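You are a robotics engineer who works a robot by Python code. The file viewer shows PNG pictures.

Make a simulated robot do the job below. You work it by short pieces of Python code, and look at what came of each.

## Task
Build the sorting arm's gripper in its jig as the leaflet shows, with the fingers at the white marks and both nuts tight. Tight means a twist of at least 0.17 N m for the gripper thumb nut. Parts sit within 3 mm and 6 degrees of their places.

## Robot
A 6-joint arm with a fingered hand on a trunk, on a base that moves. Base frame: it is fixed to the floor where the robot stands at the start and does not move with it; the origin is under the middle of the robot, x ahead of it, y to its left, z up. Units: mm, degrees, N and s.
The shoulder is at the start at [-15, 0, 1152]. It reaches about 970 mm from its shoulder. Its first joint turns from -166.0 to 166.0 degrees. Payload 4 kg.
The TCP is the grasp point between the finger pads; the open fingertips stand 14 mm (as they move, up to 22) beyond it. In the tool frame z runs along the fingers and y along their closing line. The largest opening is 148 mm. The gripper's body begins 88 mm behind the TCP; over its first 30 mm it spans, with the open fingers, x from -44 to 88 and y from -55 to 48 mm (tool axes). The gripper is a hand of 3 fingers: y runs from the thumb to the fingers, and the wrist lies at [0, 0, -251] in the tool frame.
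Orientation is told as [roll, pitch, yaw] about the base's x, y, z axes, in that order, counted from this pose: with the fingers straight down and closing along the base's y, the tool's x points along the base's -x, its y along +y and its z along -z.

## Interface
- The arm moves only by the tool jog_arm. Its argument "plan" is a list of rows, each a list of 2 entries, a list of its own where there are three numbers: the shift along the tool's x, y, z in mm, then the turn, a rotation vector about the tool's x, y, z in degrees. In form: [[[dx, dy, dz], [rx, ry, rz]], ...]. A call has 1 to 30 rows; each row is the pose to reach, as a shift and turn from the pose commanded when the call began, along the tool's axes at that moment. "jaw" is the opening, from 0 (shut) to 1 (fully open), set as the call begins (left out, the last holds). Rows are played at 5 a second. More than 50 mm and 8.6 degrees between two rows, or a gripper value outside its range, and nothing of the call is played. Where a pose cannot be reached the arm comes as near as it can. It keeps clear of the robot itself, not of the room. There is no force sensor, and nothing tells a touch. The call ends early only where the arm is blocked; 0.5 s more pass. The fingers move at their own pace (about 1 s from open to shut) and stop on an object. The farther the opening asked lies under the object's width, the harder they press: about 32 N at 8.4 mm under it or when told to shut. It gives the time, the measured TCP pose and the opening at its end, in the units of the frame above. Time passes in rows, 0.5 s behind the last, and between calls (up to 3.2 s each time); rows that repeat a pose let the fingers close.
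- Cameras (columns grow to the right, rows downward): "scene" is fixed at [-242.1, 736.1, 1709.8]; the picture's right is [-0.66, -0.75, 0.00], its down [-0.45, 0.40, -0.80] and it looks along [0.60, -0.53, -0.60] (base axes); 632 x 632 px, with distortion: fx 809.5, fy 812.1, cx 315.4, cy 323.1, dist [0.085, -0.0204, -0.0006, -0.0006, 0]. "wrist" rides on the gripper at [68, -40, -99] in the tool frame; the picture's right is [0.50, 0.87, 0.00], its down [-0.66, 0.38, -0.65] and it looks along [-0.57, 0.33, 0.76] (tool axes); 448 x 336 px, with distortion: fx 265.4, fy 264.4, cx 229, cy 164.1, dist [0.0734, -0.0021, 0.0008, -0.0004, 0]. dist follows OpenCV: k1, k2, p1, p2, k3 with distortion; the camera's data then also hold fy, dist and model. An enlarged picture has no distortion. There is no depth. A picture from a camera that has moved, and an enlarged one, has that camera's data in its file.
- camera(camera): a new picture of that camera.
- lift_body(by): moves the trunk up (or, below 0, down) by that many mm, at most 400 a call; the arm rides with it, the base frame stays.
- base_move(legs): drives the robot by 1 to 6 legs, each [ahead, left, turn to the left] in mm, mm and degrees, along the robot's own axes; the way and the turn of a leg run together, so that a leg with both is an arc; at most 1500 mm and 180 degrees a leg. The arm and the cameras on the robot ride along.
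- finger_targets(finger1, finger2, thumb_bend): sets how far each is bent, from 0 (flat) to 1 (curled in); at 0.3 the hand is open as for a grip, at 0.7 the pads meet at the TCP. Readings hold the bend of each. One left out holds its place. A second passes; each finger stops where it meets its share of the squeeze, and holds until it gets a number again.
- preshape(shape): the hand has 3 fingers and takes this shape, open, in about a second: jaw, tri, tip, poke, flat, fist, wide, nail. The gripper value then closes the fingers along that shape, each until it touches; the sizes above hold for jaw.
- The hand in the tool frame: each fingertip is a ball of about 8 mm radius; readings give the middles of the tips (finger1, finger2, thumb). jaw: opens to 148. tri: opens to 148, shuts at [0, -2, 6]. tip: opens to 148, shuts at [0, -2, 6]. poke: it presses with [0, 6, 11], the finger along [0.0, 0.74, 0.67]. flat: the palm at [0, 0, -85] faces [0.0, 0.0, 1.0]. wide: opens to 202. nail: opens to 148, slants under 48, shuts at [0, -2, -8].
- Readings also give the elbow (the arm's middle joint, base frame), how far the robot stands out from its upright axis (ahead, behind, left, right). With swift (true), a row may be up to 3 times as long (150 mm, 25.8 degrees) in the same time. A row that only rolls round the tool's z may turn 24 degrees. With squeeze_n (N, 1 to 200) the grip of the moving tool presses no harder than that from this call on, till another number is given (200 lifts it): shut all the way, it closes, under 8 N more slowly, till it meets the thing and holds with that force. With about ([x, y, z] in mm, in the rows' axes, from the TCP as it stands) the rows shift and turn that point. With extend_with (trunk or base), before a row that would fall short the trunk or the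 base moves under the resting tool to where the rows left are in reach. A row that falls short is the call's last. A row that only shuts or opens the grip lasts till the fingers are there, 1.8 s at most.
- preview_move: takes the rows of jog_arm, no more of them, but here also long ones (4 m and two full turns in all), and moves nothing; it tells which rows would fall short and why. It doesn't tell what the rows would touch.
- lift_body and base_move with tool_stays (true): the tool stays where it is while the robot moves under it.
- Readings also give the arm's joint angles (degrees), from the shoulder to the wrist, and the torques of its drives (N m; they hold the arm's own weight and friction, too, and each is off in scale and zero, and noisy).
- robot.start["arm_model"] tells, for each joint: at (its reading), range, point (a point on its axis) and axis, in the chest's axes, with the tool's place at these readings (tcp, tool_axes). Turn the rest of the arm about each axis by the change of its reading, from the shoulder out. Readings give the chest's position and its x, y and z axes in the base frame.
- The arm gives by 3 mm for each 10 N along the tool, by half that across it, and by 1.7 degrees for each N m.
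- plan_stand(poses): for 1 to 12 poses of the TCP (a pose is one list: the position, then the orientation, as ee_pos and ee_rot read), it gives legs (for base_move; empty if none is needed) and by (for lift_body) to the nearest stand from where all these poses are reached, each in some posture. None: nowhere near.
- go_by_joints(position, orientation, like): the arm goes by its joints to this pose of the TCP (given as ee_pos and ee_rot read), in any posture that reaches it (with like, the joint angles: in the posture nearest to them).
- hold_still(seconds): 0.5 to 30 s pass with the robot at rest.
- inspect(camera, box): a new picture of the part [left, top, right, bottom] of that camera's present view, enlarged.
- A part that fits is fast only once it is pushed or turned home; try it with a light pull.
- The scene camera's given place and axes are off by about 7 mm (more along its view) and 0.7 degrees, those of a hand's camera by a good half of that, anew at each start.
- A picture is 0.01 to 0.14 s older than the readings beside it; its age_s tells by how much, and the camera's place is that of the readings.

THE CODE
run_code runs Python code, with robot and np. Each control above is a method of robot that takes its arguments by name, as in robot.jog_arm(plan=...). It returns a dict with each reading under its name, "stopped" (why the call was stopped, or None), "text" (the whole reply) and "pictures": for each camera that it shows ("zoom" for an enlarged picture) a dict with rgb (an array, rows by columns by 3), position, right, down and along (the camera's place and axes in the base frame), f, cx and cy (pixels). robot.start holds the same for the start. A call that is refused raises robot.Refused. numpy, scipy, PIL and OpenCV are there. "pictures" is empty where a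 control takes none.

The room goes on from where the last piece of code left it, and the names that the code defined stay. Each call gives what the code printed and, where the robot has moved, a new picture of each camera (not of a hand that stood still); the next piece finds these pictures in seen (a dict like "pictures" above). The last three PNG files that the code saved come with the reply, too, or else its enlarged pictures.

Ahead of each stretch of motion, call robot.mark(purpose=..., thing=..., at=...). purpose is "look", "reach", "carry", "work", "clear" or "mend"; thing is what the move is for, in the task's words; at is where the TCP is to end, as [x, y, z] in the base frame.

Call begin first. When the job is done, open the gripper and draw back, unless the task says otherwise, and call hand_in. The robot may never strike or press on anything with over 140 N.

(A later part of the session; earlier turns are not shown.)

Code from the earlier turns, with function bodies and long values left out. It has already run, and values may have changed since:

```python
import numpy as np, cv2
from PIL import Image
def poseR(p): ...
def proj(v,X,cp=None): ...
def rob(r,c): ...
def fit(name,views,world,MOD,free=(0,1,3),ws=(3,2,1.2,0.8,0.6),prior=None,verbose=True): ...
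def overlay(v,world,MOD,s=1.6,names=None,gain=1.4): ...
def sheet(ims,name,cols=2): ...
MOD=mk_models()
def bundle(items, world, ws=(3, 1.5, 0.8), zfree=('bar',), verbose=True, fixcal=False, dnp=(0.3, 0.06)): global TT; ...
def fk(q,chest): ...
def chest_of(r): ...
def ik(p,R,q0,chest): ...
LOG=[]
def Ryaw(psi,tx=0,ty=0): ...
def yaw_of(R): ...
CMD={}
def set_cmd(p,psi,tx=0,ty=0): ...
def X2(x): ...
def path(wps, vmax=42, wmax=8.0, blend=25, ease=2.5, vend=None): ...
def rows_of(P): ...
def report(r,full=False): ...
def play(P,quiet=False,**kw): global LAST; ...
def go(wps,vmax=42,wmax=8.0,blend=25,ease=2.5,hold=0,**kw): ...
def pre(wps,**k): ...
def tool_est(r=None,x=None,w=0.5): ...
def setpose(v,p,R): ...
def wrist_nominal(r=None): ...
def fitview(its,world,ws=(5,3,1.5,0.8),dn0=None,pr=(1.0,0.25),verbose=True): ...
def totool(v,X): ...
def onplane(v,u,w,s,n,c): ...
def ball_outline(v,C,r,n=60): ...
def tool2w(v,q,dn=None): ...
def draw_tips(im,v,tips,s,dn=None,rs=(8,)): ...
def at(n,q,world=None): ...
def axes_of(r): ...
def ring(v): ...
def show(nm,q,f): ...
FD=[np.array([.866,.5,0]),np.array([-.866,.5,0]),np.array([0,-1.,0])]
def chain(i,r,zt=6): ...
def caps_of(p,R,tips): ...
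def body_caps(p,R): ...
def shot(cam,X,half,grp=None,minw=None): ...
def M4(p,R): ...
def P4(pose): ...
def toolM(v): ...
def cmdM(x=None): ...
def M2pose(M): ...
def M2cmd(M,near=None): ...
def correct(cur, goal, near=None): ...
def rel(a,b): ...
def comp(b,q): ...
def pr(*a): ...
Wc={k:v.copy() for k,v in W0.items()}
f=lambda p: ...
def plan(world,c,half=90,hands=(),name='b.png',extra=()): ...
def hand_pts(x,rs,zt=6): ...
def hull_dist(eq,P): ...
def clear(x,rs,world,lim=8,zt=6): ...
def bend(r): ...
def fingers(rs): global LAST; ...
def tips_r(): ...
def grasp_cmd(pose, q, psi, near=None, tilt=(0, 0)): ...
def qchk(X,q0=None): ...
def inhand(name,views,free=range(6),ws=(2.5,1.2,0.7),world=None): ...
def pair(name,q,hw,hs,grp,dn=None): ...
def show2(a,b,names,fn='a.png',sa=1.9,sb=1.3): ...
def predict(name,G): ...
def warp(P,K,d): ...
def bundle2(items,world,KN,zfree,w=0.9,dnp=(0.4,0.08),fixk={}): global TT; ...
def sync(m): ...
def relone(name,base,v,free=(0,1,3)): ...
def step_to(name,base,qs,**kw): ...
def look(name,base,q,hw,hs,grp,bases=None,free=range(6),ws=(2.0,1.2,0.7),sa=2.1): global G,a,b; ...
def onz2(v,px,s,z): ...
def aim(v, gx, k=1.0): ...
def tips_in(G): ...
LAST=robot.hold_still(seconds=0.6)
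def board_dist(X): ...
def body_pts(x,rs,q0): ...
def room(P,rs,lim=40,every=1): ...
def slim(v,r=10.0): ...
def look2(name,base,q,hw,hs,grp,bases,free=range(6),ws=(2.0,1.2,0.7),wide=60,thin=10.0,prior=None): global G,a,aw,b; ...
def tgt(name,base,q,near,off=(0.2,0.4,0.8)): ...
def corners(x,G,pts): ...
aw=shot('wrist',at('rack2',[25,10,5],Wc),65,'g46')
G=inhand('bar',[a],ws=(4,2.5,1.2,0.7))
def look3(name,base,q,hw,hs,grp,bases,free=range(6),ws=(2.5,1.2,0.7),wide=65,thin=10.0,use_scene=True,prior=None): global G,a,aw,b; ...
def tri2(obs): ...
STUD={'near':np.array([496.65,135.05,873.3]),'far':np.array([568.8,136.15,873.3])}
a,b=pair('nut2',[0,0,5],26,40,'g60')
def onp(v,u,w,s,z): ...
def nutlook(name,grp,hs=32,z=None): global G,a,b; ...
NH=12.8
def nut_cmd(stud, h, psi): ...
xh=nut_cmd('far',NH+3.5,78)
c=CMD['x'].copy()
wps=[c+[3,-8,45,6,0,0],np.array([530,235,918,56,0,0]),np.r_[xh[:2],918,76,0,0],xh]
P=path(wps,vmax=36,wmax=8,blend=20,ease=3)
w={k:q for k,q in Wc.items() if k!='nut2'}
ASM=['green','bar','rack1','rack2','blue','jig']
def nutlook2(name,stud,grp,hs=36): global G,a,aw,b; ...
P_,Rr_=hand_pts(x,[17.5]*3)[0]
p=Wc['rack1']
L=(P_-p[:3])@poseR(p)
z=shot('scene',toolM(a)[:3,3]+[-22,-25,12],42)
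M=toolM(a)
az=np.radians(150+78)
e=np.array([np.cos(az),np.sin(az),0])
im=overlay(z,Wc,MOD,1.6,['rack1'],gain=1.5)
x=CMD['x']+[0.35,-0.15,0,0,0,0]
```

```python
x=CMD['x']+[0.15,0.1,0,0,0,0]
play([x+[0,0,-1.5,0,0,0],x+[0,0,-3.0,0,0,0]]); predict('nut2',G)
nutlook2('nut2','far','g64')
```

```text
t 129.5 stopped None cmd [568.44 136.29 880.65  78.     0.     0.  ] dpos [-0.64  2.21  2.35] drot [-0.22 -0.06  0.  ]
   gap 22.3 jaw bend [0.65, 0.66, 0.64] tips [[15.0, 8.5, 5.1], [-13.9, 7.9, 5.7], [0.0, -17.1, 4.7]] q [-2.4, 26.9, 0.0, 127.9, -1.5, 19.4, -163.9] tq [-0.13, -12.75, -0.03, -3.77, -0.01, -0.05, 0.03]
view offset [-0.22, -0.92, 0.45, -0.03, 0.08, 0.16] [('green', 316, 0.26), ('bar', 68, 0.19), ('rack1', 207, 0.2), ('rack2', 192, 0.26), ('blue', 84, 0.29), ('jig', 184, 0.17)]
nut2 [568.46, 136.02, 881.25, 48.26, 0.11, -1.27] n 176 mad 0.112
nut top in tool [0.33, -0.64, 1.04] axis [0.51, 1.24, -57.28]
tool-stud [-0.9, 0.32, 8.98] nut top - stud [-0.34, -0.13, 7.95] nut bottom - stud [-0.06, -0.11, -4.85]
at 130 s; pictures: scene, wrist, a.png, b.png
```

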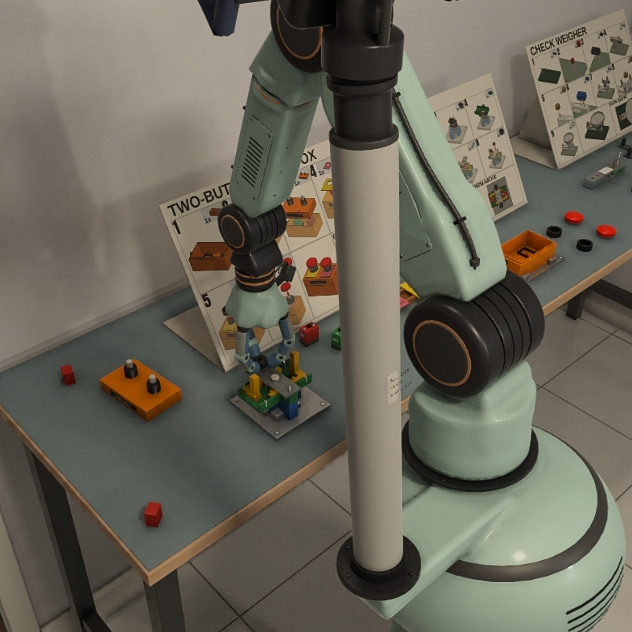

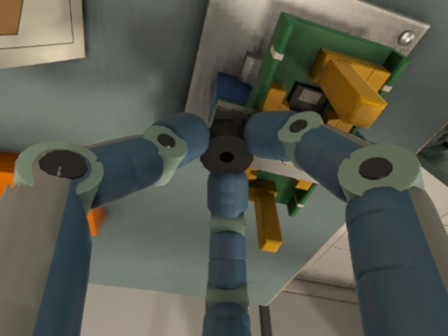

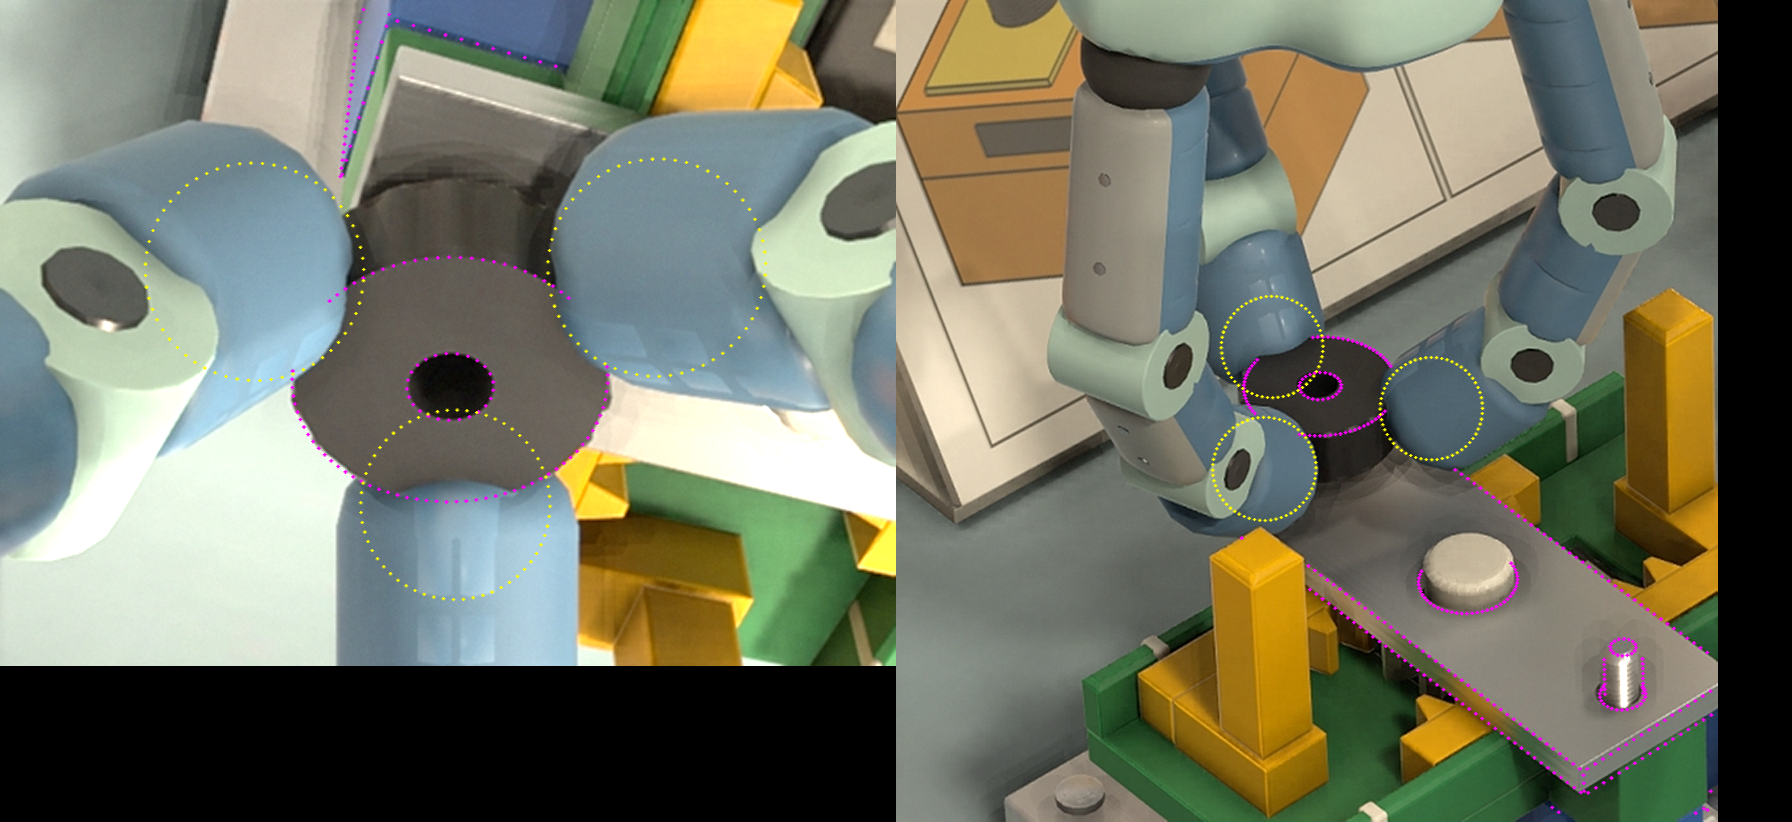

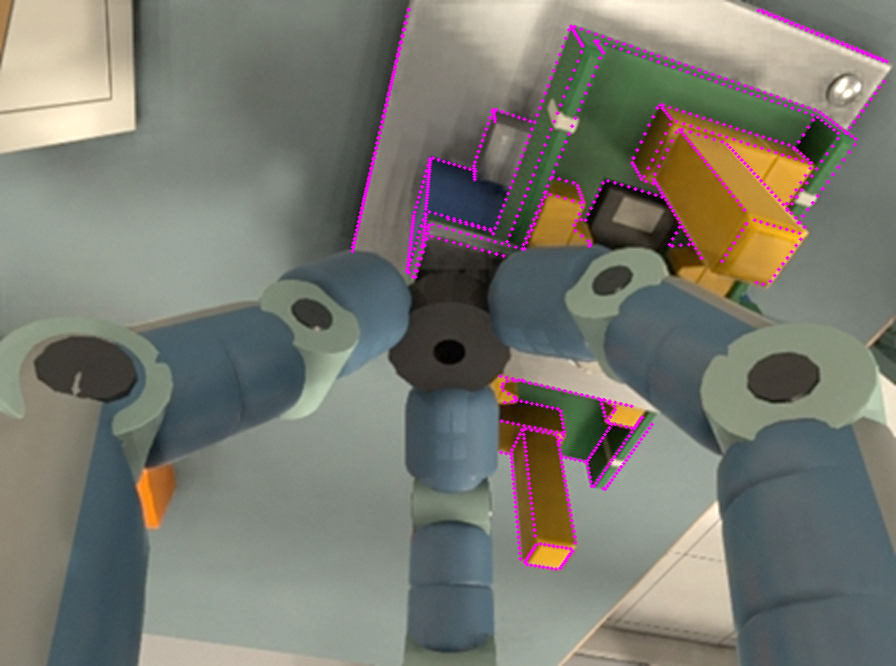

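```python
def roll_seq(total,top=23.5):
    s=np.sign(total); T=abs(total); n=1
    while True:
        w=np.array([min(top,8*(k+1),8*(n-k)+2) for k in range(n)],float)
        if w.sum()>=T: break
        n+=1
    return s*np.cumsum(w*T/w.sum())
def play_raw(P,**kw):
    # like play, for upright poses; the roll is given unwrapped
    global LAST
    c=CMD['x'].copy(); p0,Rr=X2(c); assert abs(c[4])+abs(c[5])<1e-9
    rows=[[(Rr.T@(x[:3]-p0)).round(3).tolist(),[0.0,0.0,round(float(c[3]-x[3]),3)]] for x in P]
    r=robot.jog_arm(plan=rows,**kw); LAST=r; CMD['x']=P[-1].copy()
    LOG.append((CMD['x'].copy(),{k:v for k,v in r.items() if k!='pictures'},{}))
    report(r); return r
def screw(total,shift=(0,0,0),**kw):
    c=CMD['x']+np.r_[shift,0,0,0]
    return play_raw([c+[0,0,0,t,0,0] for t in roll_seq(total)],**kw)
robot.mark(purpose='work',thing='first thumb nut',at=[568.8,136.1,880.])
print(roll_seq(-330).round(0))
try: screw(-330,(0.5,-0.3,-0.6))
except robot.Refused as e: print('refused',e)
else:
    predict('nut2',G); nutlook2('nut2','far','g65')
```

```text
[  -8.  -24.  -47.  -70.  -93. -117. -140. -163. -186. -209. -233. -256. -279. -302. -320. -330.]
t 133.1 stopped None cmd [ 568.94  135.99  880.05 -252.      0.      0.  ] dpos [-1.04 -0.79  1.05] drot [-0.06 -0.13 -0.1 ]
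   gap 22.3 jaw bend [0.65, 0.66, 0.64] tips [[15.0, 8.5, 5.1], [-13.9, 7.9, 5.7], [0.0, -17.1, 4.7]] q [-2.2, 27.0, 0.0, 128.0, -1.0, 19.3, 165.4] tq [-0.13, -13.42, -0.23, -3.39, -0.02, -0.14, -0.03]
view offset [-0.05, -0.25, 1.32, 0.0, -0.02, 0.19] [('green', 237, 0.59), ('bar', 157, 0.26), ('rack1', 46, 0.36), ('rack2', 26, 0.07), ('blue', 133, 0.36), ('jig', 237, 0.44)]
nut2 [568.36, 135.8, 880.12, 78.24, 0.57, 0.29] n 106 mad 0.05
nut top in tool [-0.43, -0.12, 1.77] axis [0.68, -0.17, -57.3]
tool-stud [-0.43, -0.8, 8.6] nut top - stud [-0.44, -0.35, 6.82] nut bottom - stud [-0.51, -0.23, -5.97]
at 133 s; pictures: scene, wrist, a.png, b.png
```

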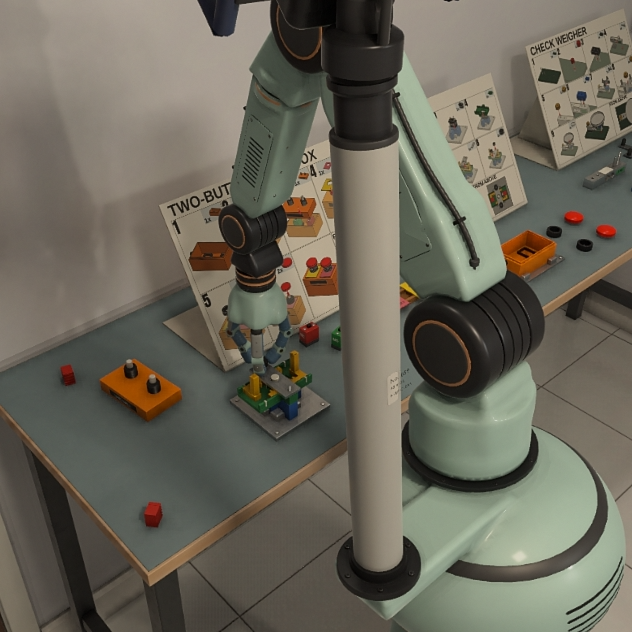

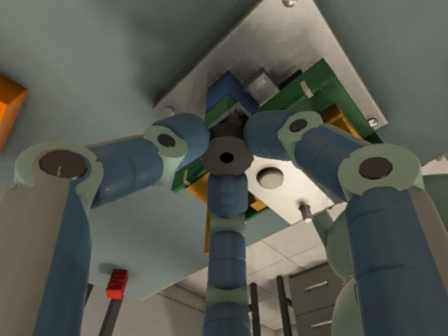

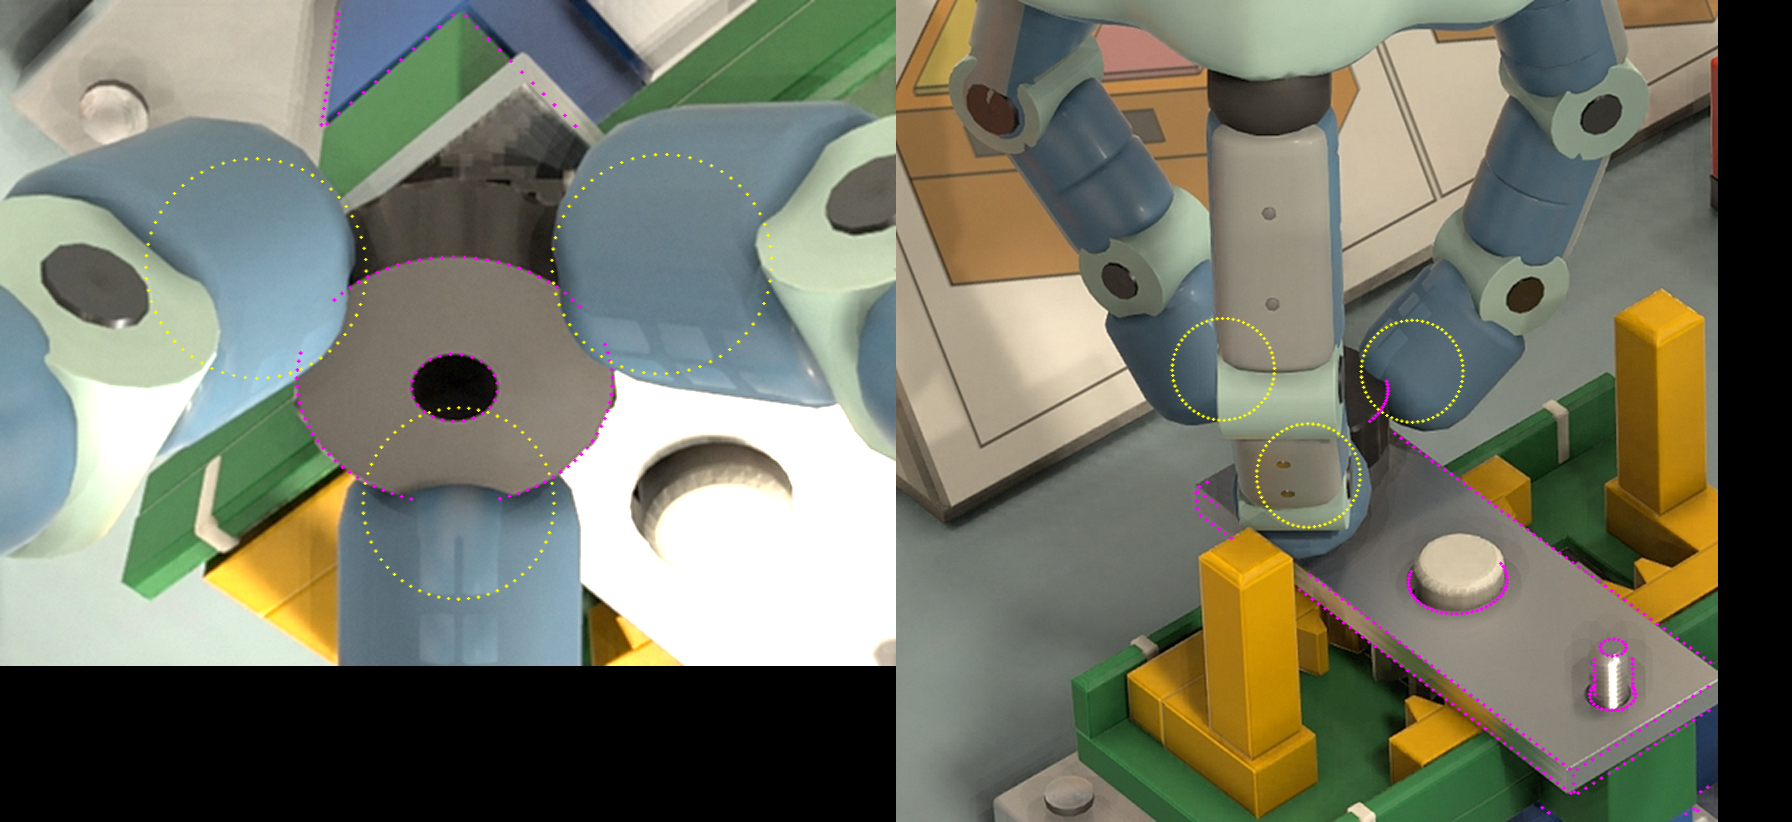

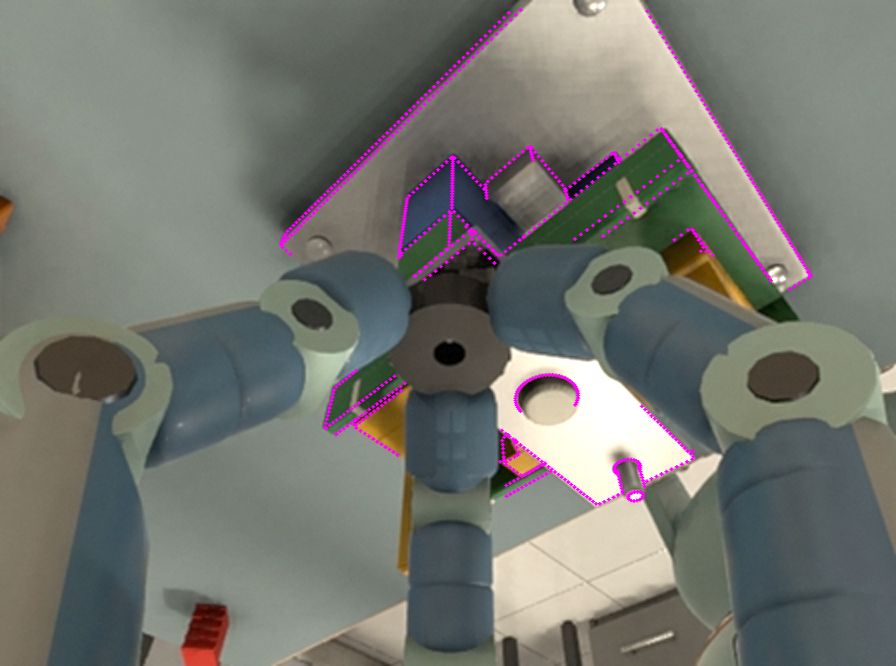

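```python
JO=(2*22.0-16)/148
def rewind(psi_to,z_to,xy=None,zup=892.0):
    c=CMD['x'].copy(); xy=c[:2] if xy is None else np.array(xy,float)
    P=[c.copy()]; top=np.r_[xy,zup,c[3]+8,0,0]
    P.append(top.copy())
    for t in roll_seq2(psi_to-top[3]-8): P.append(top+[0,0,0,t,0,0])
    P.append(np.r_[xy,(zup+z_to)/2-1,psi_to-2,0,0]); P.append(np.r_[xy,z_to,psi_to,0,0])
    return play_raw(P,jaw=JO)
def roll_seq2(T,top=23.5):
    n=1
    while True:
        w=np.array([min(top,8*(k+2),8*(n-k+1)) for k in range(n)],float)
        if w.sum()>=T: break
        n+=1
    return np.cumsum(w*T/w.sum())
rewind(62,881.2,xy=[568.7,136.0]); tips_r()
def nutfree(name,stud,grp):
    global a,b,aw
    a,b=pair(name,[0,0,-6],26,36,grp); slim(a,8.5); slim(b,9.5)
    aw=shot('wrist',at(name,[0,0,-20],Wc),75,grp); slim(aw,11)
    fitview([(aw,ASM)],Wc,ws=(2.5,1.2,0.7),pr=(1.2,0.1),verbose=False); a['dn']=aw['dn']
    Wc[name][4:]=0; fit(name,[a,b],Wc,MOD,free=(0,1,2),ws=(2.5,1.2,0.6))
    pr('tool-nut',toolM(a)[:3,3]-Wc[name][:3],'nut top',Wc[name][:3],'tq',LAST['joint torques'][-1])
    sheet([draw_tips(overlay(a,Wc,MOD,2.0,[name],gain=1.8),a,a['tips'],2.0),draw_tips(overlay(b,Wc,MOD,1.3,[name,'blue','bar','rack1','rack2'],gain=1.6),b,b['tips'],1.3,a.get('dn'))],'a.png')
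nutfree('nut2','far','g66')
```

```text
t 137.5 stopped None cmd [568.7 136.  881.2  62.    0.    0. ] dpos [1.  1.1 1.3] drot [0.18 0.13 0.1 ]
   gap 27.4 jaw bend [0.62, 0.63, 0.63] tips [[19.3, 11.3, 6.4], [-19.1, 10.6, 5.4], [-0.4, -21.7, 5.5]] q [-2.1, 27.0, 0.0, 127.7, -0.7, 19.7, -149.1] tq [0.01, -14.32, -0.02, -3.74, 0.04, -0.09, -0.07]
   r [22.36, 21.84, 21.7] z [6.4, 5.4, 5.5]
nut2 [568.43, 136.16, 880.64, 78.24, 0.0, 0.0] n 228 mad 0.069
tool-nut [-0.33, 0.15, 1.68] nut top [568.43, 136.16, 880.64] tq -0.07
at 137 s; pictures: scene, wrist, a.png
```

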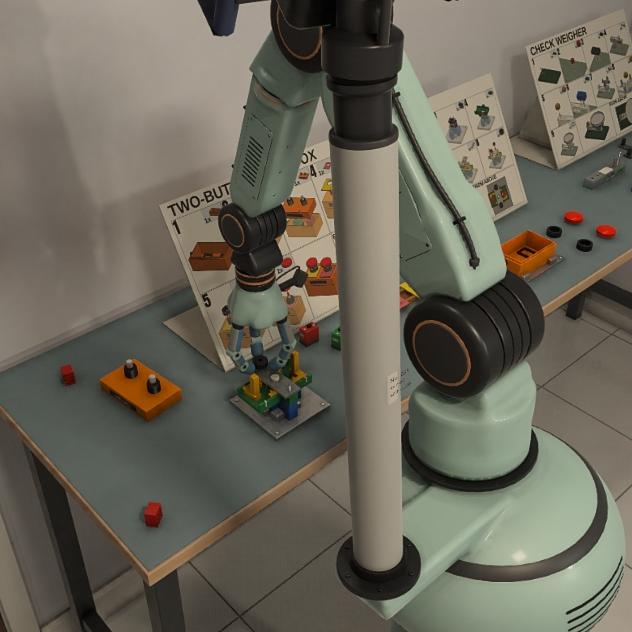

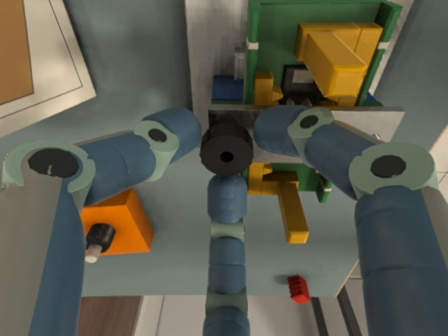

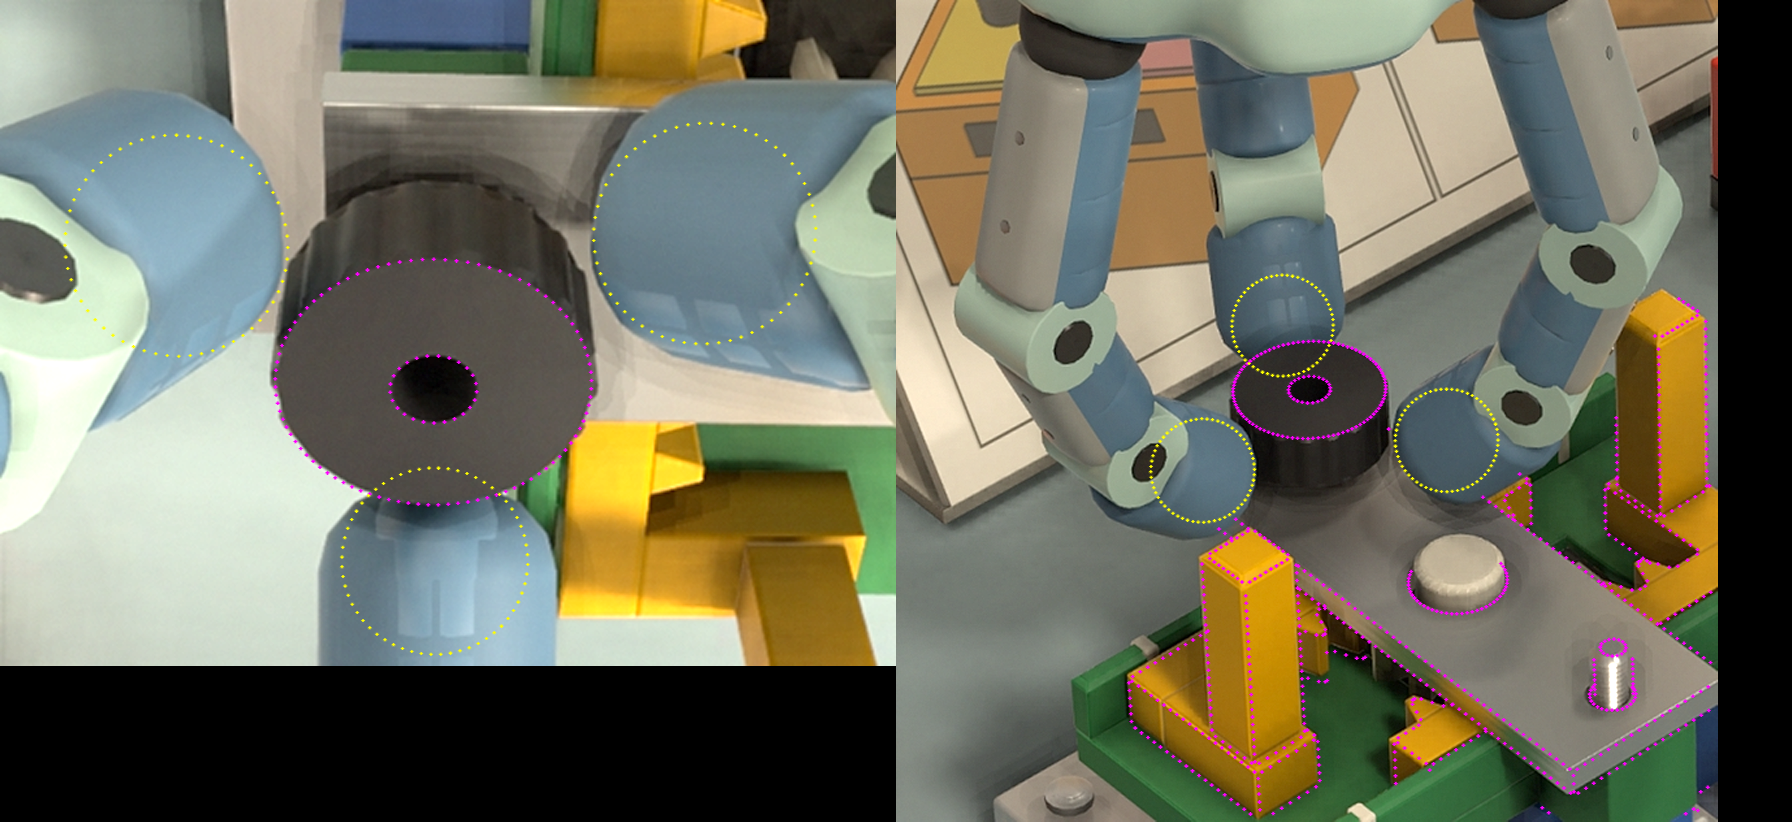

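```python
def stroke(total,sq=14,press=2.2):
    c=CMD['x'].copy()
    P=[c+[0,0,-0.4*press,0,0,0],c+[0,0,-0.8*press,0,0,0]]+[c+[0,0,-press,t,0,0] for t in roll_seq(total)]
    r=play_raw(P,jaw=0.0,squeeze_n=sq); t=np.array(r['fingertips']); pr('   lateral',np.array([FD[i][0]*t[i][1]-FD[i][1]*t[i][0] for i in range(3)])); tips_r(); return r
for k in range(2):
    zt=Wc['nut2'][2]
    r=stroke(-302)
    if abs(r['joint torques'][-1])>0.13 or r['stopped']: break
    rewind(62,zt-0.85+1.0,xy=[568.8,136.0])
    Wc['nut2'][2]-=0.85; nutfree('nut2','far','g%d'%(67+k))
```

```text
t 141.7 stopped None cmd [ 568.7  136.   879.  -240.     0.     0. ] dpos [ 0.8 -0.2  1.7] drot [ 0.27 -0.07 -0.2 ]
   gap 18.8 jaw bend [0.65, 0.65, 0.65] tips [[14.0, 9.1, 6.3], [-15.8, 8.9, 6.3], [-0.1, -16.3, 5.8]] q [-1.8, 27.3, 0.0, 127.9, 0.4, 19.0, 151.8] tq [-0.13, -14.48, 0.09, -3.94, 0.03, 0.05, -0.03]
   lateral [0.88, 0.19, -0.1]
   r [16.67, 18.13, 16.3] z [6.3, 6.3, 5.8]
t 146.2 stopped None cmd [568.8  136.   880.79  62.     0.     0.  ] dpos [-1.    0.4   0.81] drot [ 0.09 -0.05  0.  ]
   gap 26.5 jaw bend [0.62, 0.63, 0.63] tips [[18.7, 11.0, 5.8], [-19.4, 11.1, 5.6], [-0.1, -21.3, 6.5]] q [-2.1, 27.1, 0.0, 127.9, -0.4, 19.3, -149.4] tq [0.06, -13.96, -0.16, -3.36, 0.07, -0.05, -0.03]
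nut2 [568.3, 136.41, 879.67, 78.24, 0.0, 0.0] n 232 mad 0.038
tool-nut [0.57, -0.2, 1.98] nut top [568.3, 136.41, 879.67] tq -0.03
t 150.4 stopped None cmd [ 568.8   136.    878.59 -240.      0.      0.  ] dpos [-0.2   0.6   0.71] drot [ 0.19 -0.12 -0.  ]
   gap 19.7 jaw bend [0.65, 0.66, 0.65] tips [[16.7, 8.7, 6.1], [-14.0, 8.8, 5.0], [-0.4, -17.1, 6.1]] q [-2.0, 27.3, 0.0, 128.0, 0.2, 18.8, 152.1] tq [-0.1, -14.41, -0.02, -3.68, 0.07, -0.17, -0.03]
   lateral [-0.82, -0.62, -0.4]
   r [18.81, 16.52, 17.1] z [6.1, 5.0, 6.1]
t 154.8 stopped None cmd [568.8  136.   879.82  62.     0.     0.  ] dpos [0.1  0.1  0.48] drot [-0.08  0.27 -0.1 ]
   gap 27.6 jaw bend [0.62, 0.63, 0.63] tips [[19.1, 11.2, 6.0], [-18.9, 10.6, 5.5], [-0.4, -22.1, 6.2]] q [-2.2, 27.3, 0.0, 127.6, -0.9, 19.5, -148.6] tq [0.03, -14.98, -0.01, -3.29, 0.03, -0.03, -0.02]
nut2 [568.31, 136.04, 879.24, 78.24, 0.0, 0.0] n 231 mad 0.055
tool-nut [0.23, 0.87, 1.19] nut top [568.31, 136.04, 879.24] tq -0.02
at 155 s; pictures: scene, wrist, a.png
```

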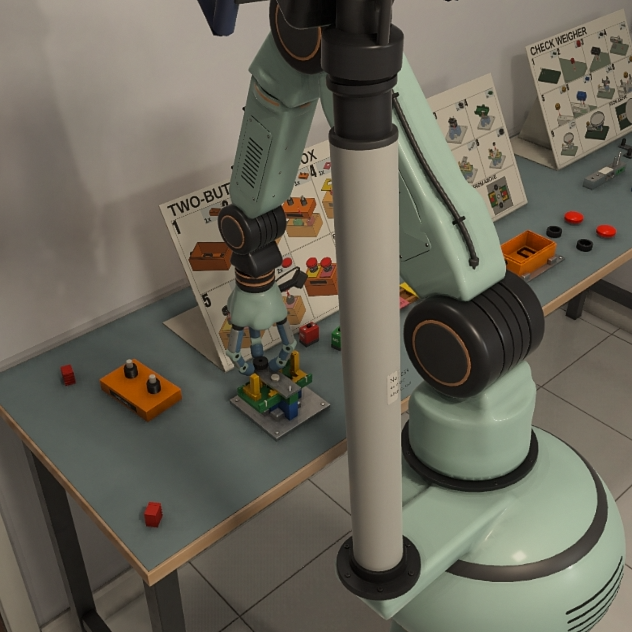

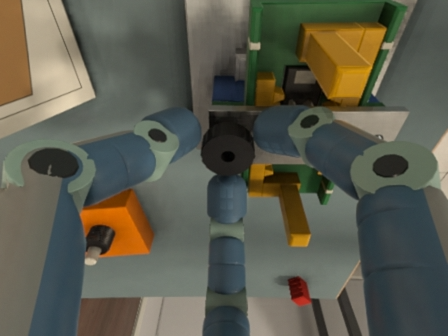

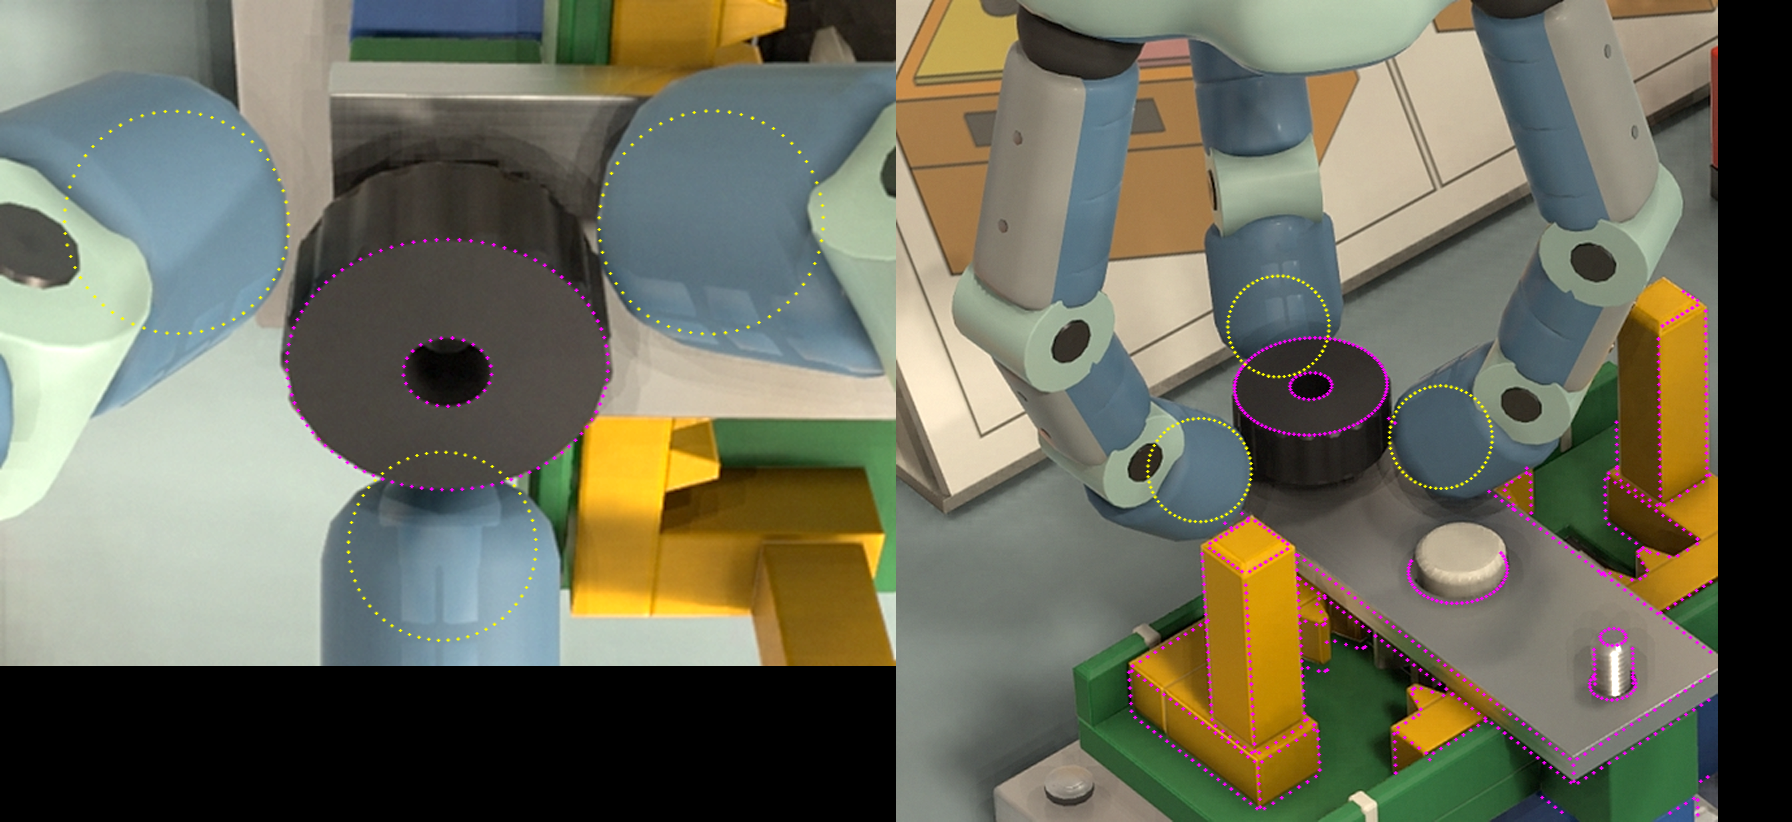

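```python
def asm_fit(views,free6=('bar',),verbose=False):
    for n in ('blue','green','bar','rack1','rack2'):
        fit(n,views,Wc,MOD,free=range(6) if n in free6 else (0,1,3),ws=(1.5,1.0,0.6),verbose=verbose)
        pr(n,Wc[n],'rel',rel(Wc[n],Wc['green']))
b1=shot('scene',at('green',[0,0,15],Wc),66); slim(b1,10)
asm_fit([b1,aw])
z=shot('scene',Wc['nut2'][:3]-[0,0,8],14); z2=shot('wrist',Wc['nut2'][:3]-[0,0,9],18,'g68')
sheet([overlay(z,Wc,MOD,1.4,[],gain=3.0),overlay(z2,Wc,MOD,2,[],gain=3.0)],'a.png')
Image.fromarray(overlay(b1,Wc,MOD,1.5,ASM)).save('b.png')
```

```text
blue [532.75, 135.9, 809.51, -89.68, 0.0, 0.0] rel [-0.22, 0.94, -32.46, -1.49, 0.56, 0.16]
green [532.63, 135.45, 841.98, -89.06, -0.17, 0.56] rel [0.0, 0.0, 0.0, 0.0, 0.0, 0.0]
bar [533.01, 135.72, 860.03, -88.83, -0.61, -0.36] rel [-0.21, 0.2, 18.05, 0.23, 0.91, -0.45]
rack1 [533.07, 94.22, 848.86, 91.61, 0.37, 0.11] rel [41.25, -0.31, 6.75, -179.33, 0.45, 0.54]
rack2 [530.85, 177.46, 848.88, -88.17, 0.0, 0.0] rel [-42.01, -1.16, 7.01, 0.89, 0.56, 0.17]
at 155 s; pictures: a.png, b.png
```

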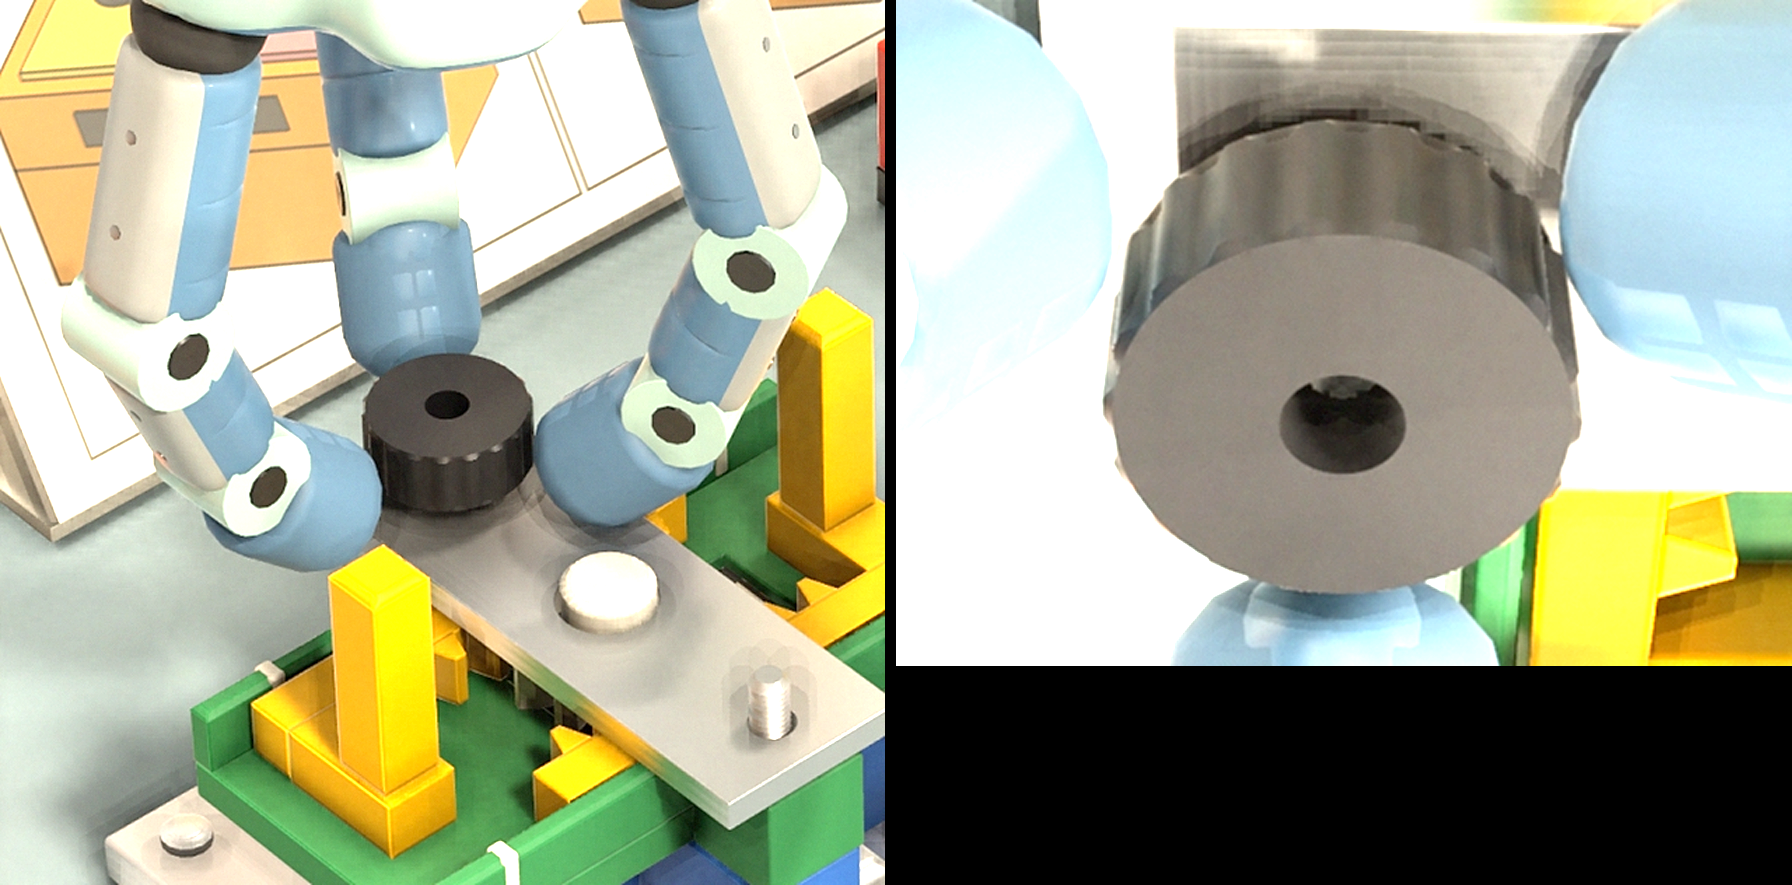

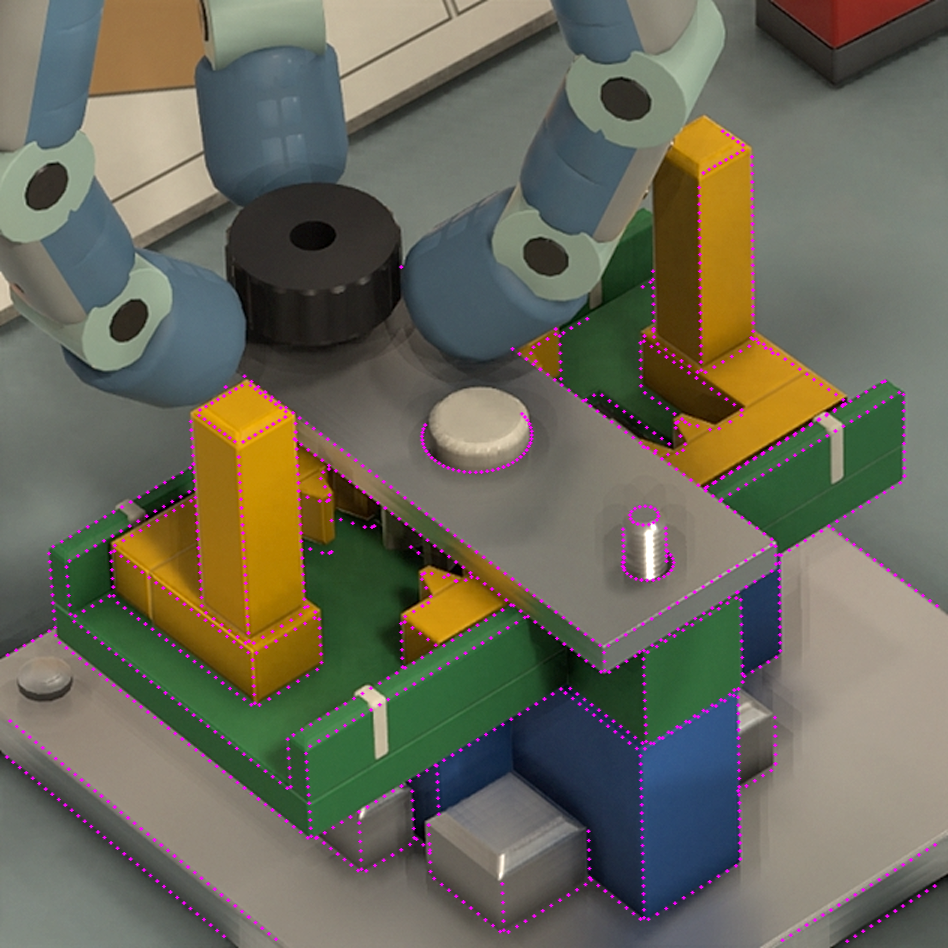

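```python
for k in range(2):
    zt=Wc['nut2'][2]
    r=stroke(-302,press=1.8)
    if abs(r['joint torques'][-1])>0.12 or r['stopped']: print('torque'); predict('nut2',G); nutlook2('nut2','far','g%d'%(69+k)); break
    rewind(62,zt-0.8+2.0,xy=[568.7,135.8])
    Wc['nut2'][2]-=0.8; nutfree('nut2','far','g%d'%(69+k))
    if Wc['nut2'][2]<877.9: break
```

```text
t 158.8 stopped None cmd [ 568.8   136.    878.02 -240.      0.      0.  ] dpos [-0.1   0.6   1.58] drot [ 0.   0.  -0.2]
   gap 19.5 jaw bend [0.65, 0.65, 0.65] tips [[15.0, 9.1, 4.9], [-15.4, 9.0, 4.6], [-0.4, -16.2, 6.7]] q [-2.1, 27.5, 0.0, 127.9, -0.7, 18.8, 153.1] tq [1.01, -14.3, -0.16, -2.77, -0.12, 0.38, 0.01]
   lateral [0.38, -0.09, -0.4]
   r [17.54, 17.84, 16.2] z [4.9, 4.6, 6.7]
t 163.3 stopped None cmd [568.7  135.8  880.44  62.     0.     0.  ] dpos [-0.7   0.2   1.16] drot [-0.14 -0.26 -0.1 ]
   gap 27.8 jaw bend [0.62, 0.63, 0.63] tips [[19.1, 11.0, 5.1], [-17.9, 11.4, 5.8], [0.5, -22.1, 6.2]] q [-2.2, 27.1, 0.0, 128.0, -1.3, 19.1, -148.3] tq [0.19, -14.68, -0.11, -3.33, -0.01, -0.04, 0.04]
nut2 [568.26, 135.91, 878.34, 78.24, 0.0, 0.0] n 226 mad 0.128
tool-nut [0.45, 0.37, 2.84] nut top [568.26, 135.91, 878.34] tq 0.04
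t 168.0 stopped None cmd [ 568.7   135.8   878.64 -240.      0.      0.  ] dpos [0.5  1.2  0.46] drot [ 0.32 -0.16  0.6 ]
   gap 21.1 jaw bend [0.65, 0.66, 0.65] tips [[15.8, 7.2, 4.7], [-15.2, 7.8, 5.2], [0.8, -16.3, 4.9]] q [-1.9, 27.4, 0.0, 127.9, 0.2, 18.8, 151.2] tq [0.68, -13.96, -0.06, -2.44, 0.16, 0.62, 0.12]
   lateral [-1.66, 0.85, 0.8]
   r [17.28, 17.06, 16.3] z [4.7, 5.2, 4.9]
t 172.2 stopped None cmd [568.7  135.8  879.54  62.     0.     0.  ] dpos [-0.5  -0.7   0.46] drot [ 0.04 -0.14  0.3 ]
   gap 28.8 jaw bend [0.63, 0.62, 0.62] tips [[19.8, 11.5, 5.6], [-19.2, 10.6, 6.7], [-0.6, -22.4, 5.6]] q [-1.9, 27.1, 0.0, 128.0, -0.4, 19.0, -149.7] tq [-0.05, -14.66, -0.16, -3.5, 0.03, -0.05, 0.03]
nut2 [568.23, 135.73, 877.56, 78.24, 0.0, 0.0] n 225 mad 0.078
tool-nut [-0.42, -0.04, 3.02] nut top [568.23, 135.73, 877.56] tq 0.03
at 172 s; pictures: scene, wrist, a.png
```

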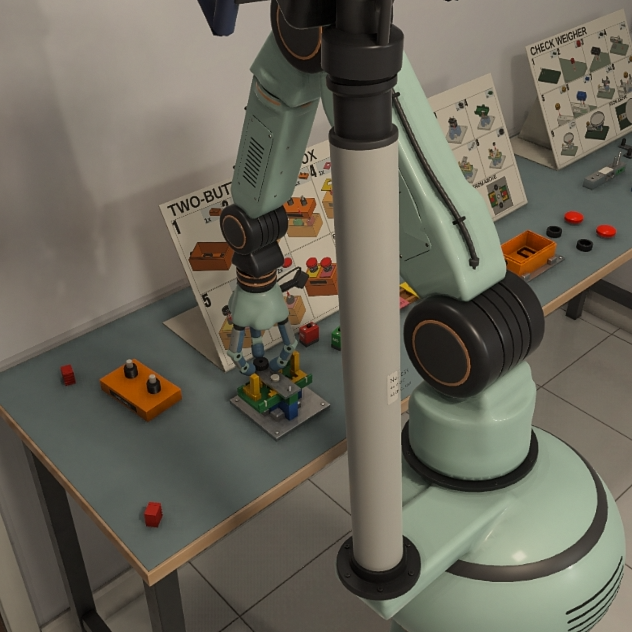

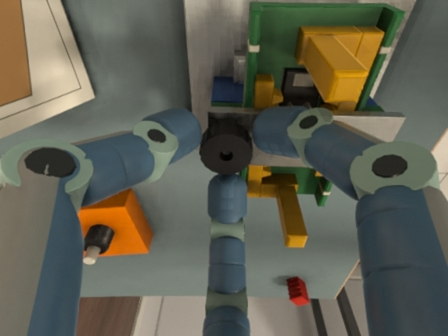

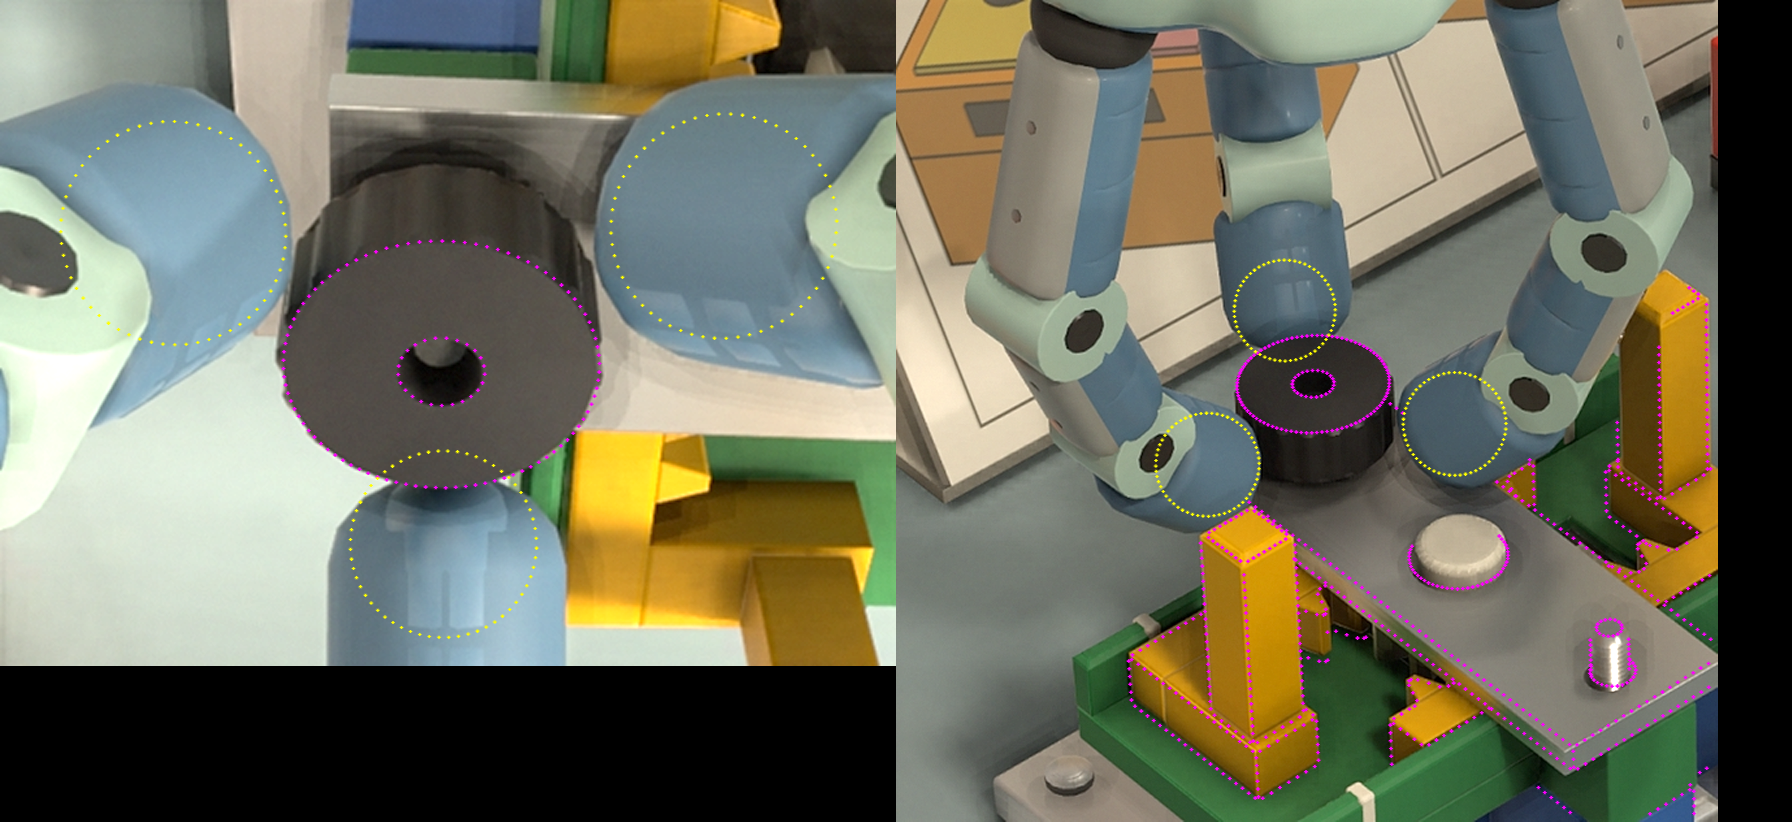

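```python
def twist_rep(r=None):
    r=r or LAST; t=np.array(r['fingertips']); pr('   torque',r['joint torques'][-1],'lateral',np.array([FD[i][0]*t[i][1]-FD[i][1]*t[i][0] for i in range(3)])); tips_r()
def nutpic(name,grp,fn='a.png',ref=None):
    z=shot('wrist',toolM_now()[:3,3]+[0,0,-6],22,grp); z['dn']=np.zeros(6)
    return z
def toolM_now(): return M4(*tool_est())
c=CMD['x'].copy()
P=[c+[0.3,0,-0.5,0,0,0],c+[0.3,0,-1.0,0,0,0],c+[0.3,0,-1.4,0,0,0],c+[0.3,0,-1.5,-4,0,0],c+[0.3,0,-1.5,-12,0,0],c+[0.3,0,-1.5,-20,0,0],c+[0.3,0,-1.5,-27,0,0],c+[0.3,0,-1.5,-30,0,0]]
z0=shot('wrist',Wc['nut2'][:3]-[0,0,5],20,'g70'); z0['dn']=aw['dn']
play_raw(P,jaw=0.0,squeeze_n=28); twist_rep()
z1=shot('wrist',Wc['nut2'][:3]-[0,0,5],20,'g71'); z1['dn']=np.zeros(6); s_=shot('scene',Wc['nut2'][:3]-[0,0,8],30)
sheet([overlay(z0,Wc,MOD,1.5,[],gain=3),overlay(z1,Wc,MOD,1.5,[],gain=3),overlay(s_,Wc,MOD,0.9,[],gain=2)],'a.png',cols=3)
pr('free readings',np.array([l[1]['joint torques'][-1] for l in LOG[:50]]).mean(),np.array([l[1]['joint torques'][-1] for l in LOG[:50]]).std())
```

```text
t 174.5 stopped None cmd [569.   135.8  878.04  32.     0.     0.  ] dpos [0.1  0.2  0.76] drot [ 0.13 -0.39  0.4 ]
   gap 21.1 jaw bend [0.66, 0.67, 0.64] tips [[17.4, 5.5, 5.1], [-14.0, 6.9, 5.2], [0.4, -16.9, 5.3]] q [-2.1, 27.3, 0.0, 128.1, -0.7, 18.5, -119.4] tq [0.87, -13.65, 0.1, -3.43, 0.25, 0.25, 0.19]
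   torque 0.19 lateral [-3.94, 1.02, 0.4]
   r [17.82, 15.57, 16.9] z [5.1, 5.2, 5.3]
free readings -0.0154 0.03157277308061489
at 175 s; pictures: scene, wrist
```

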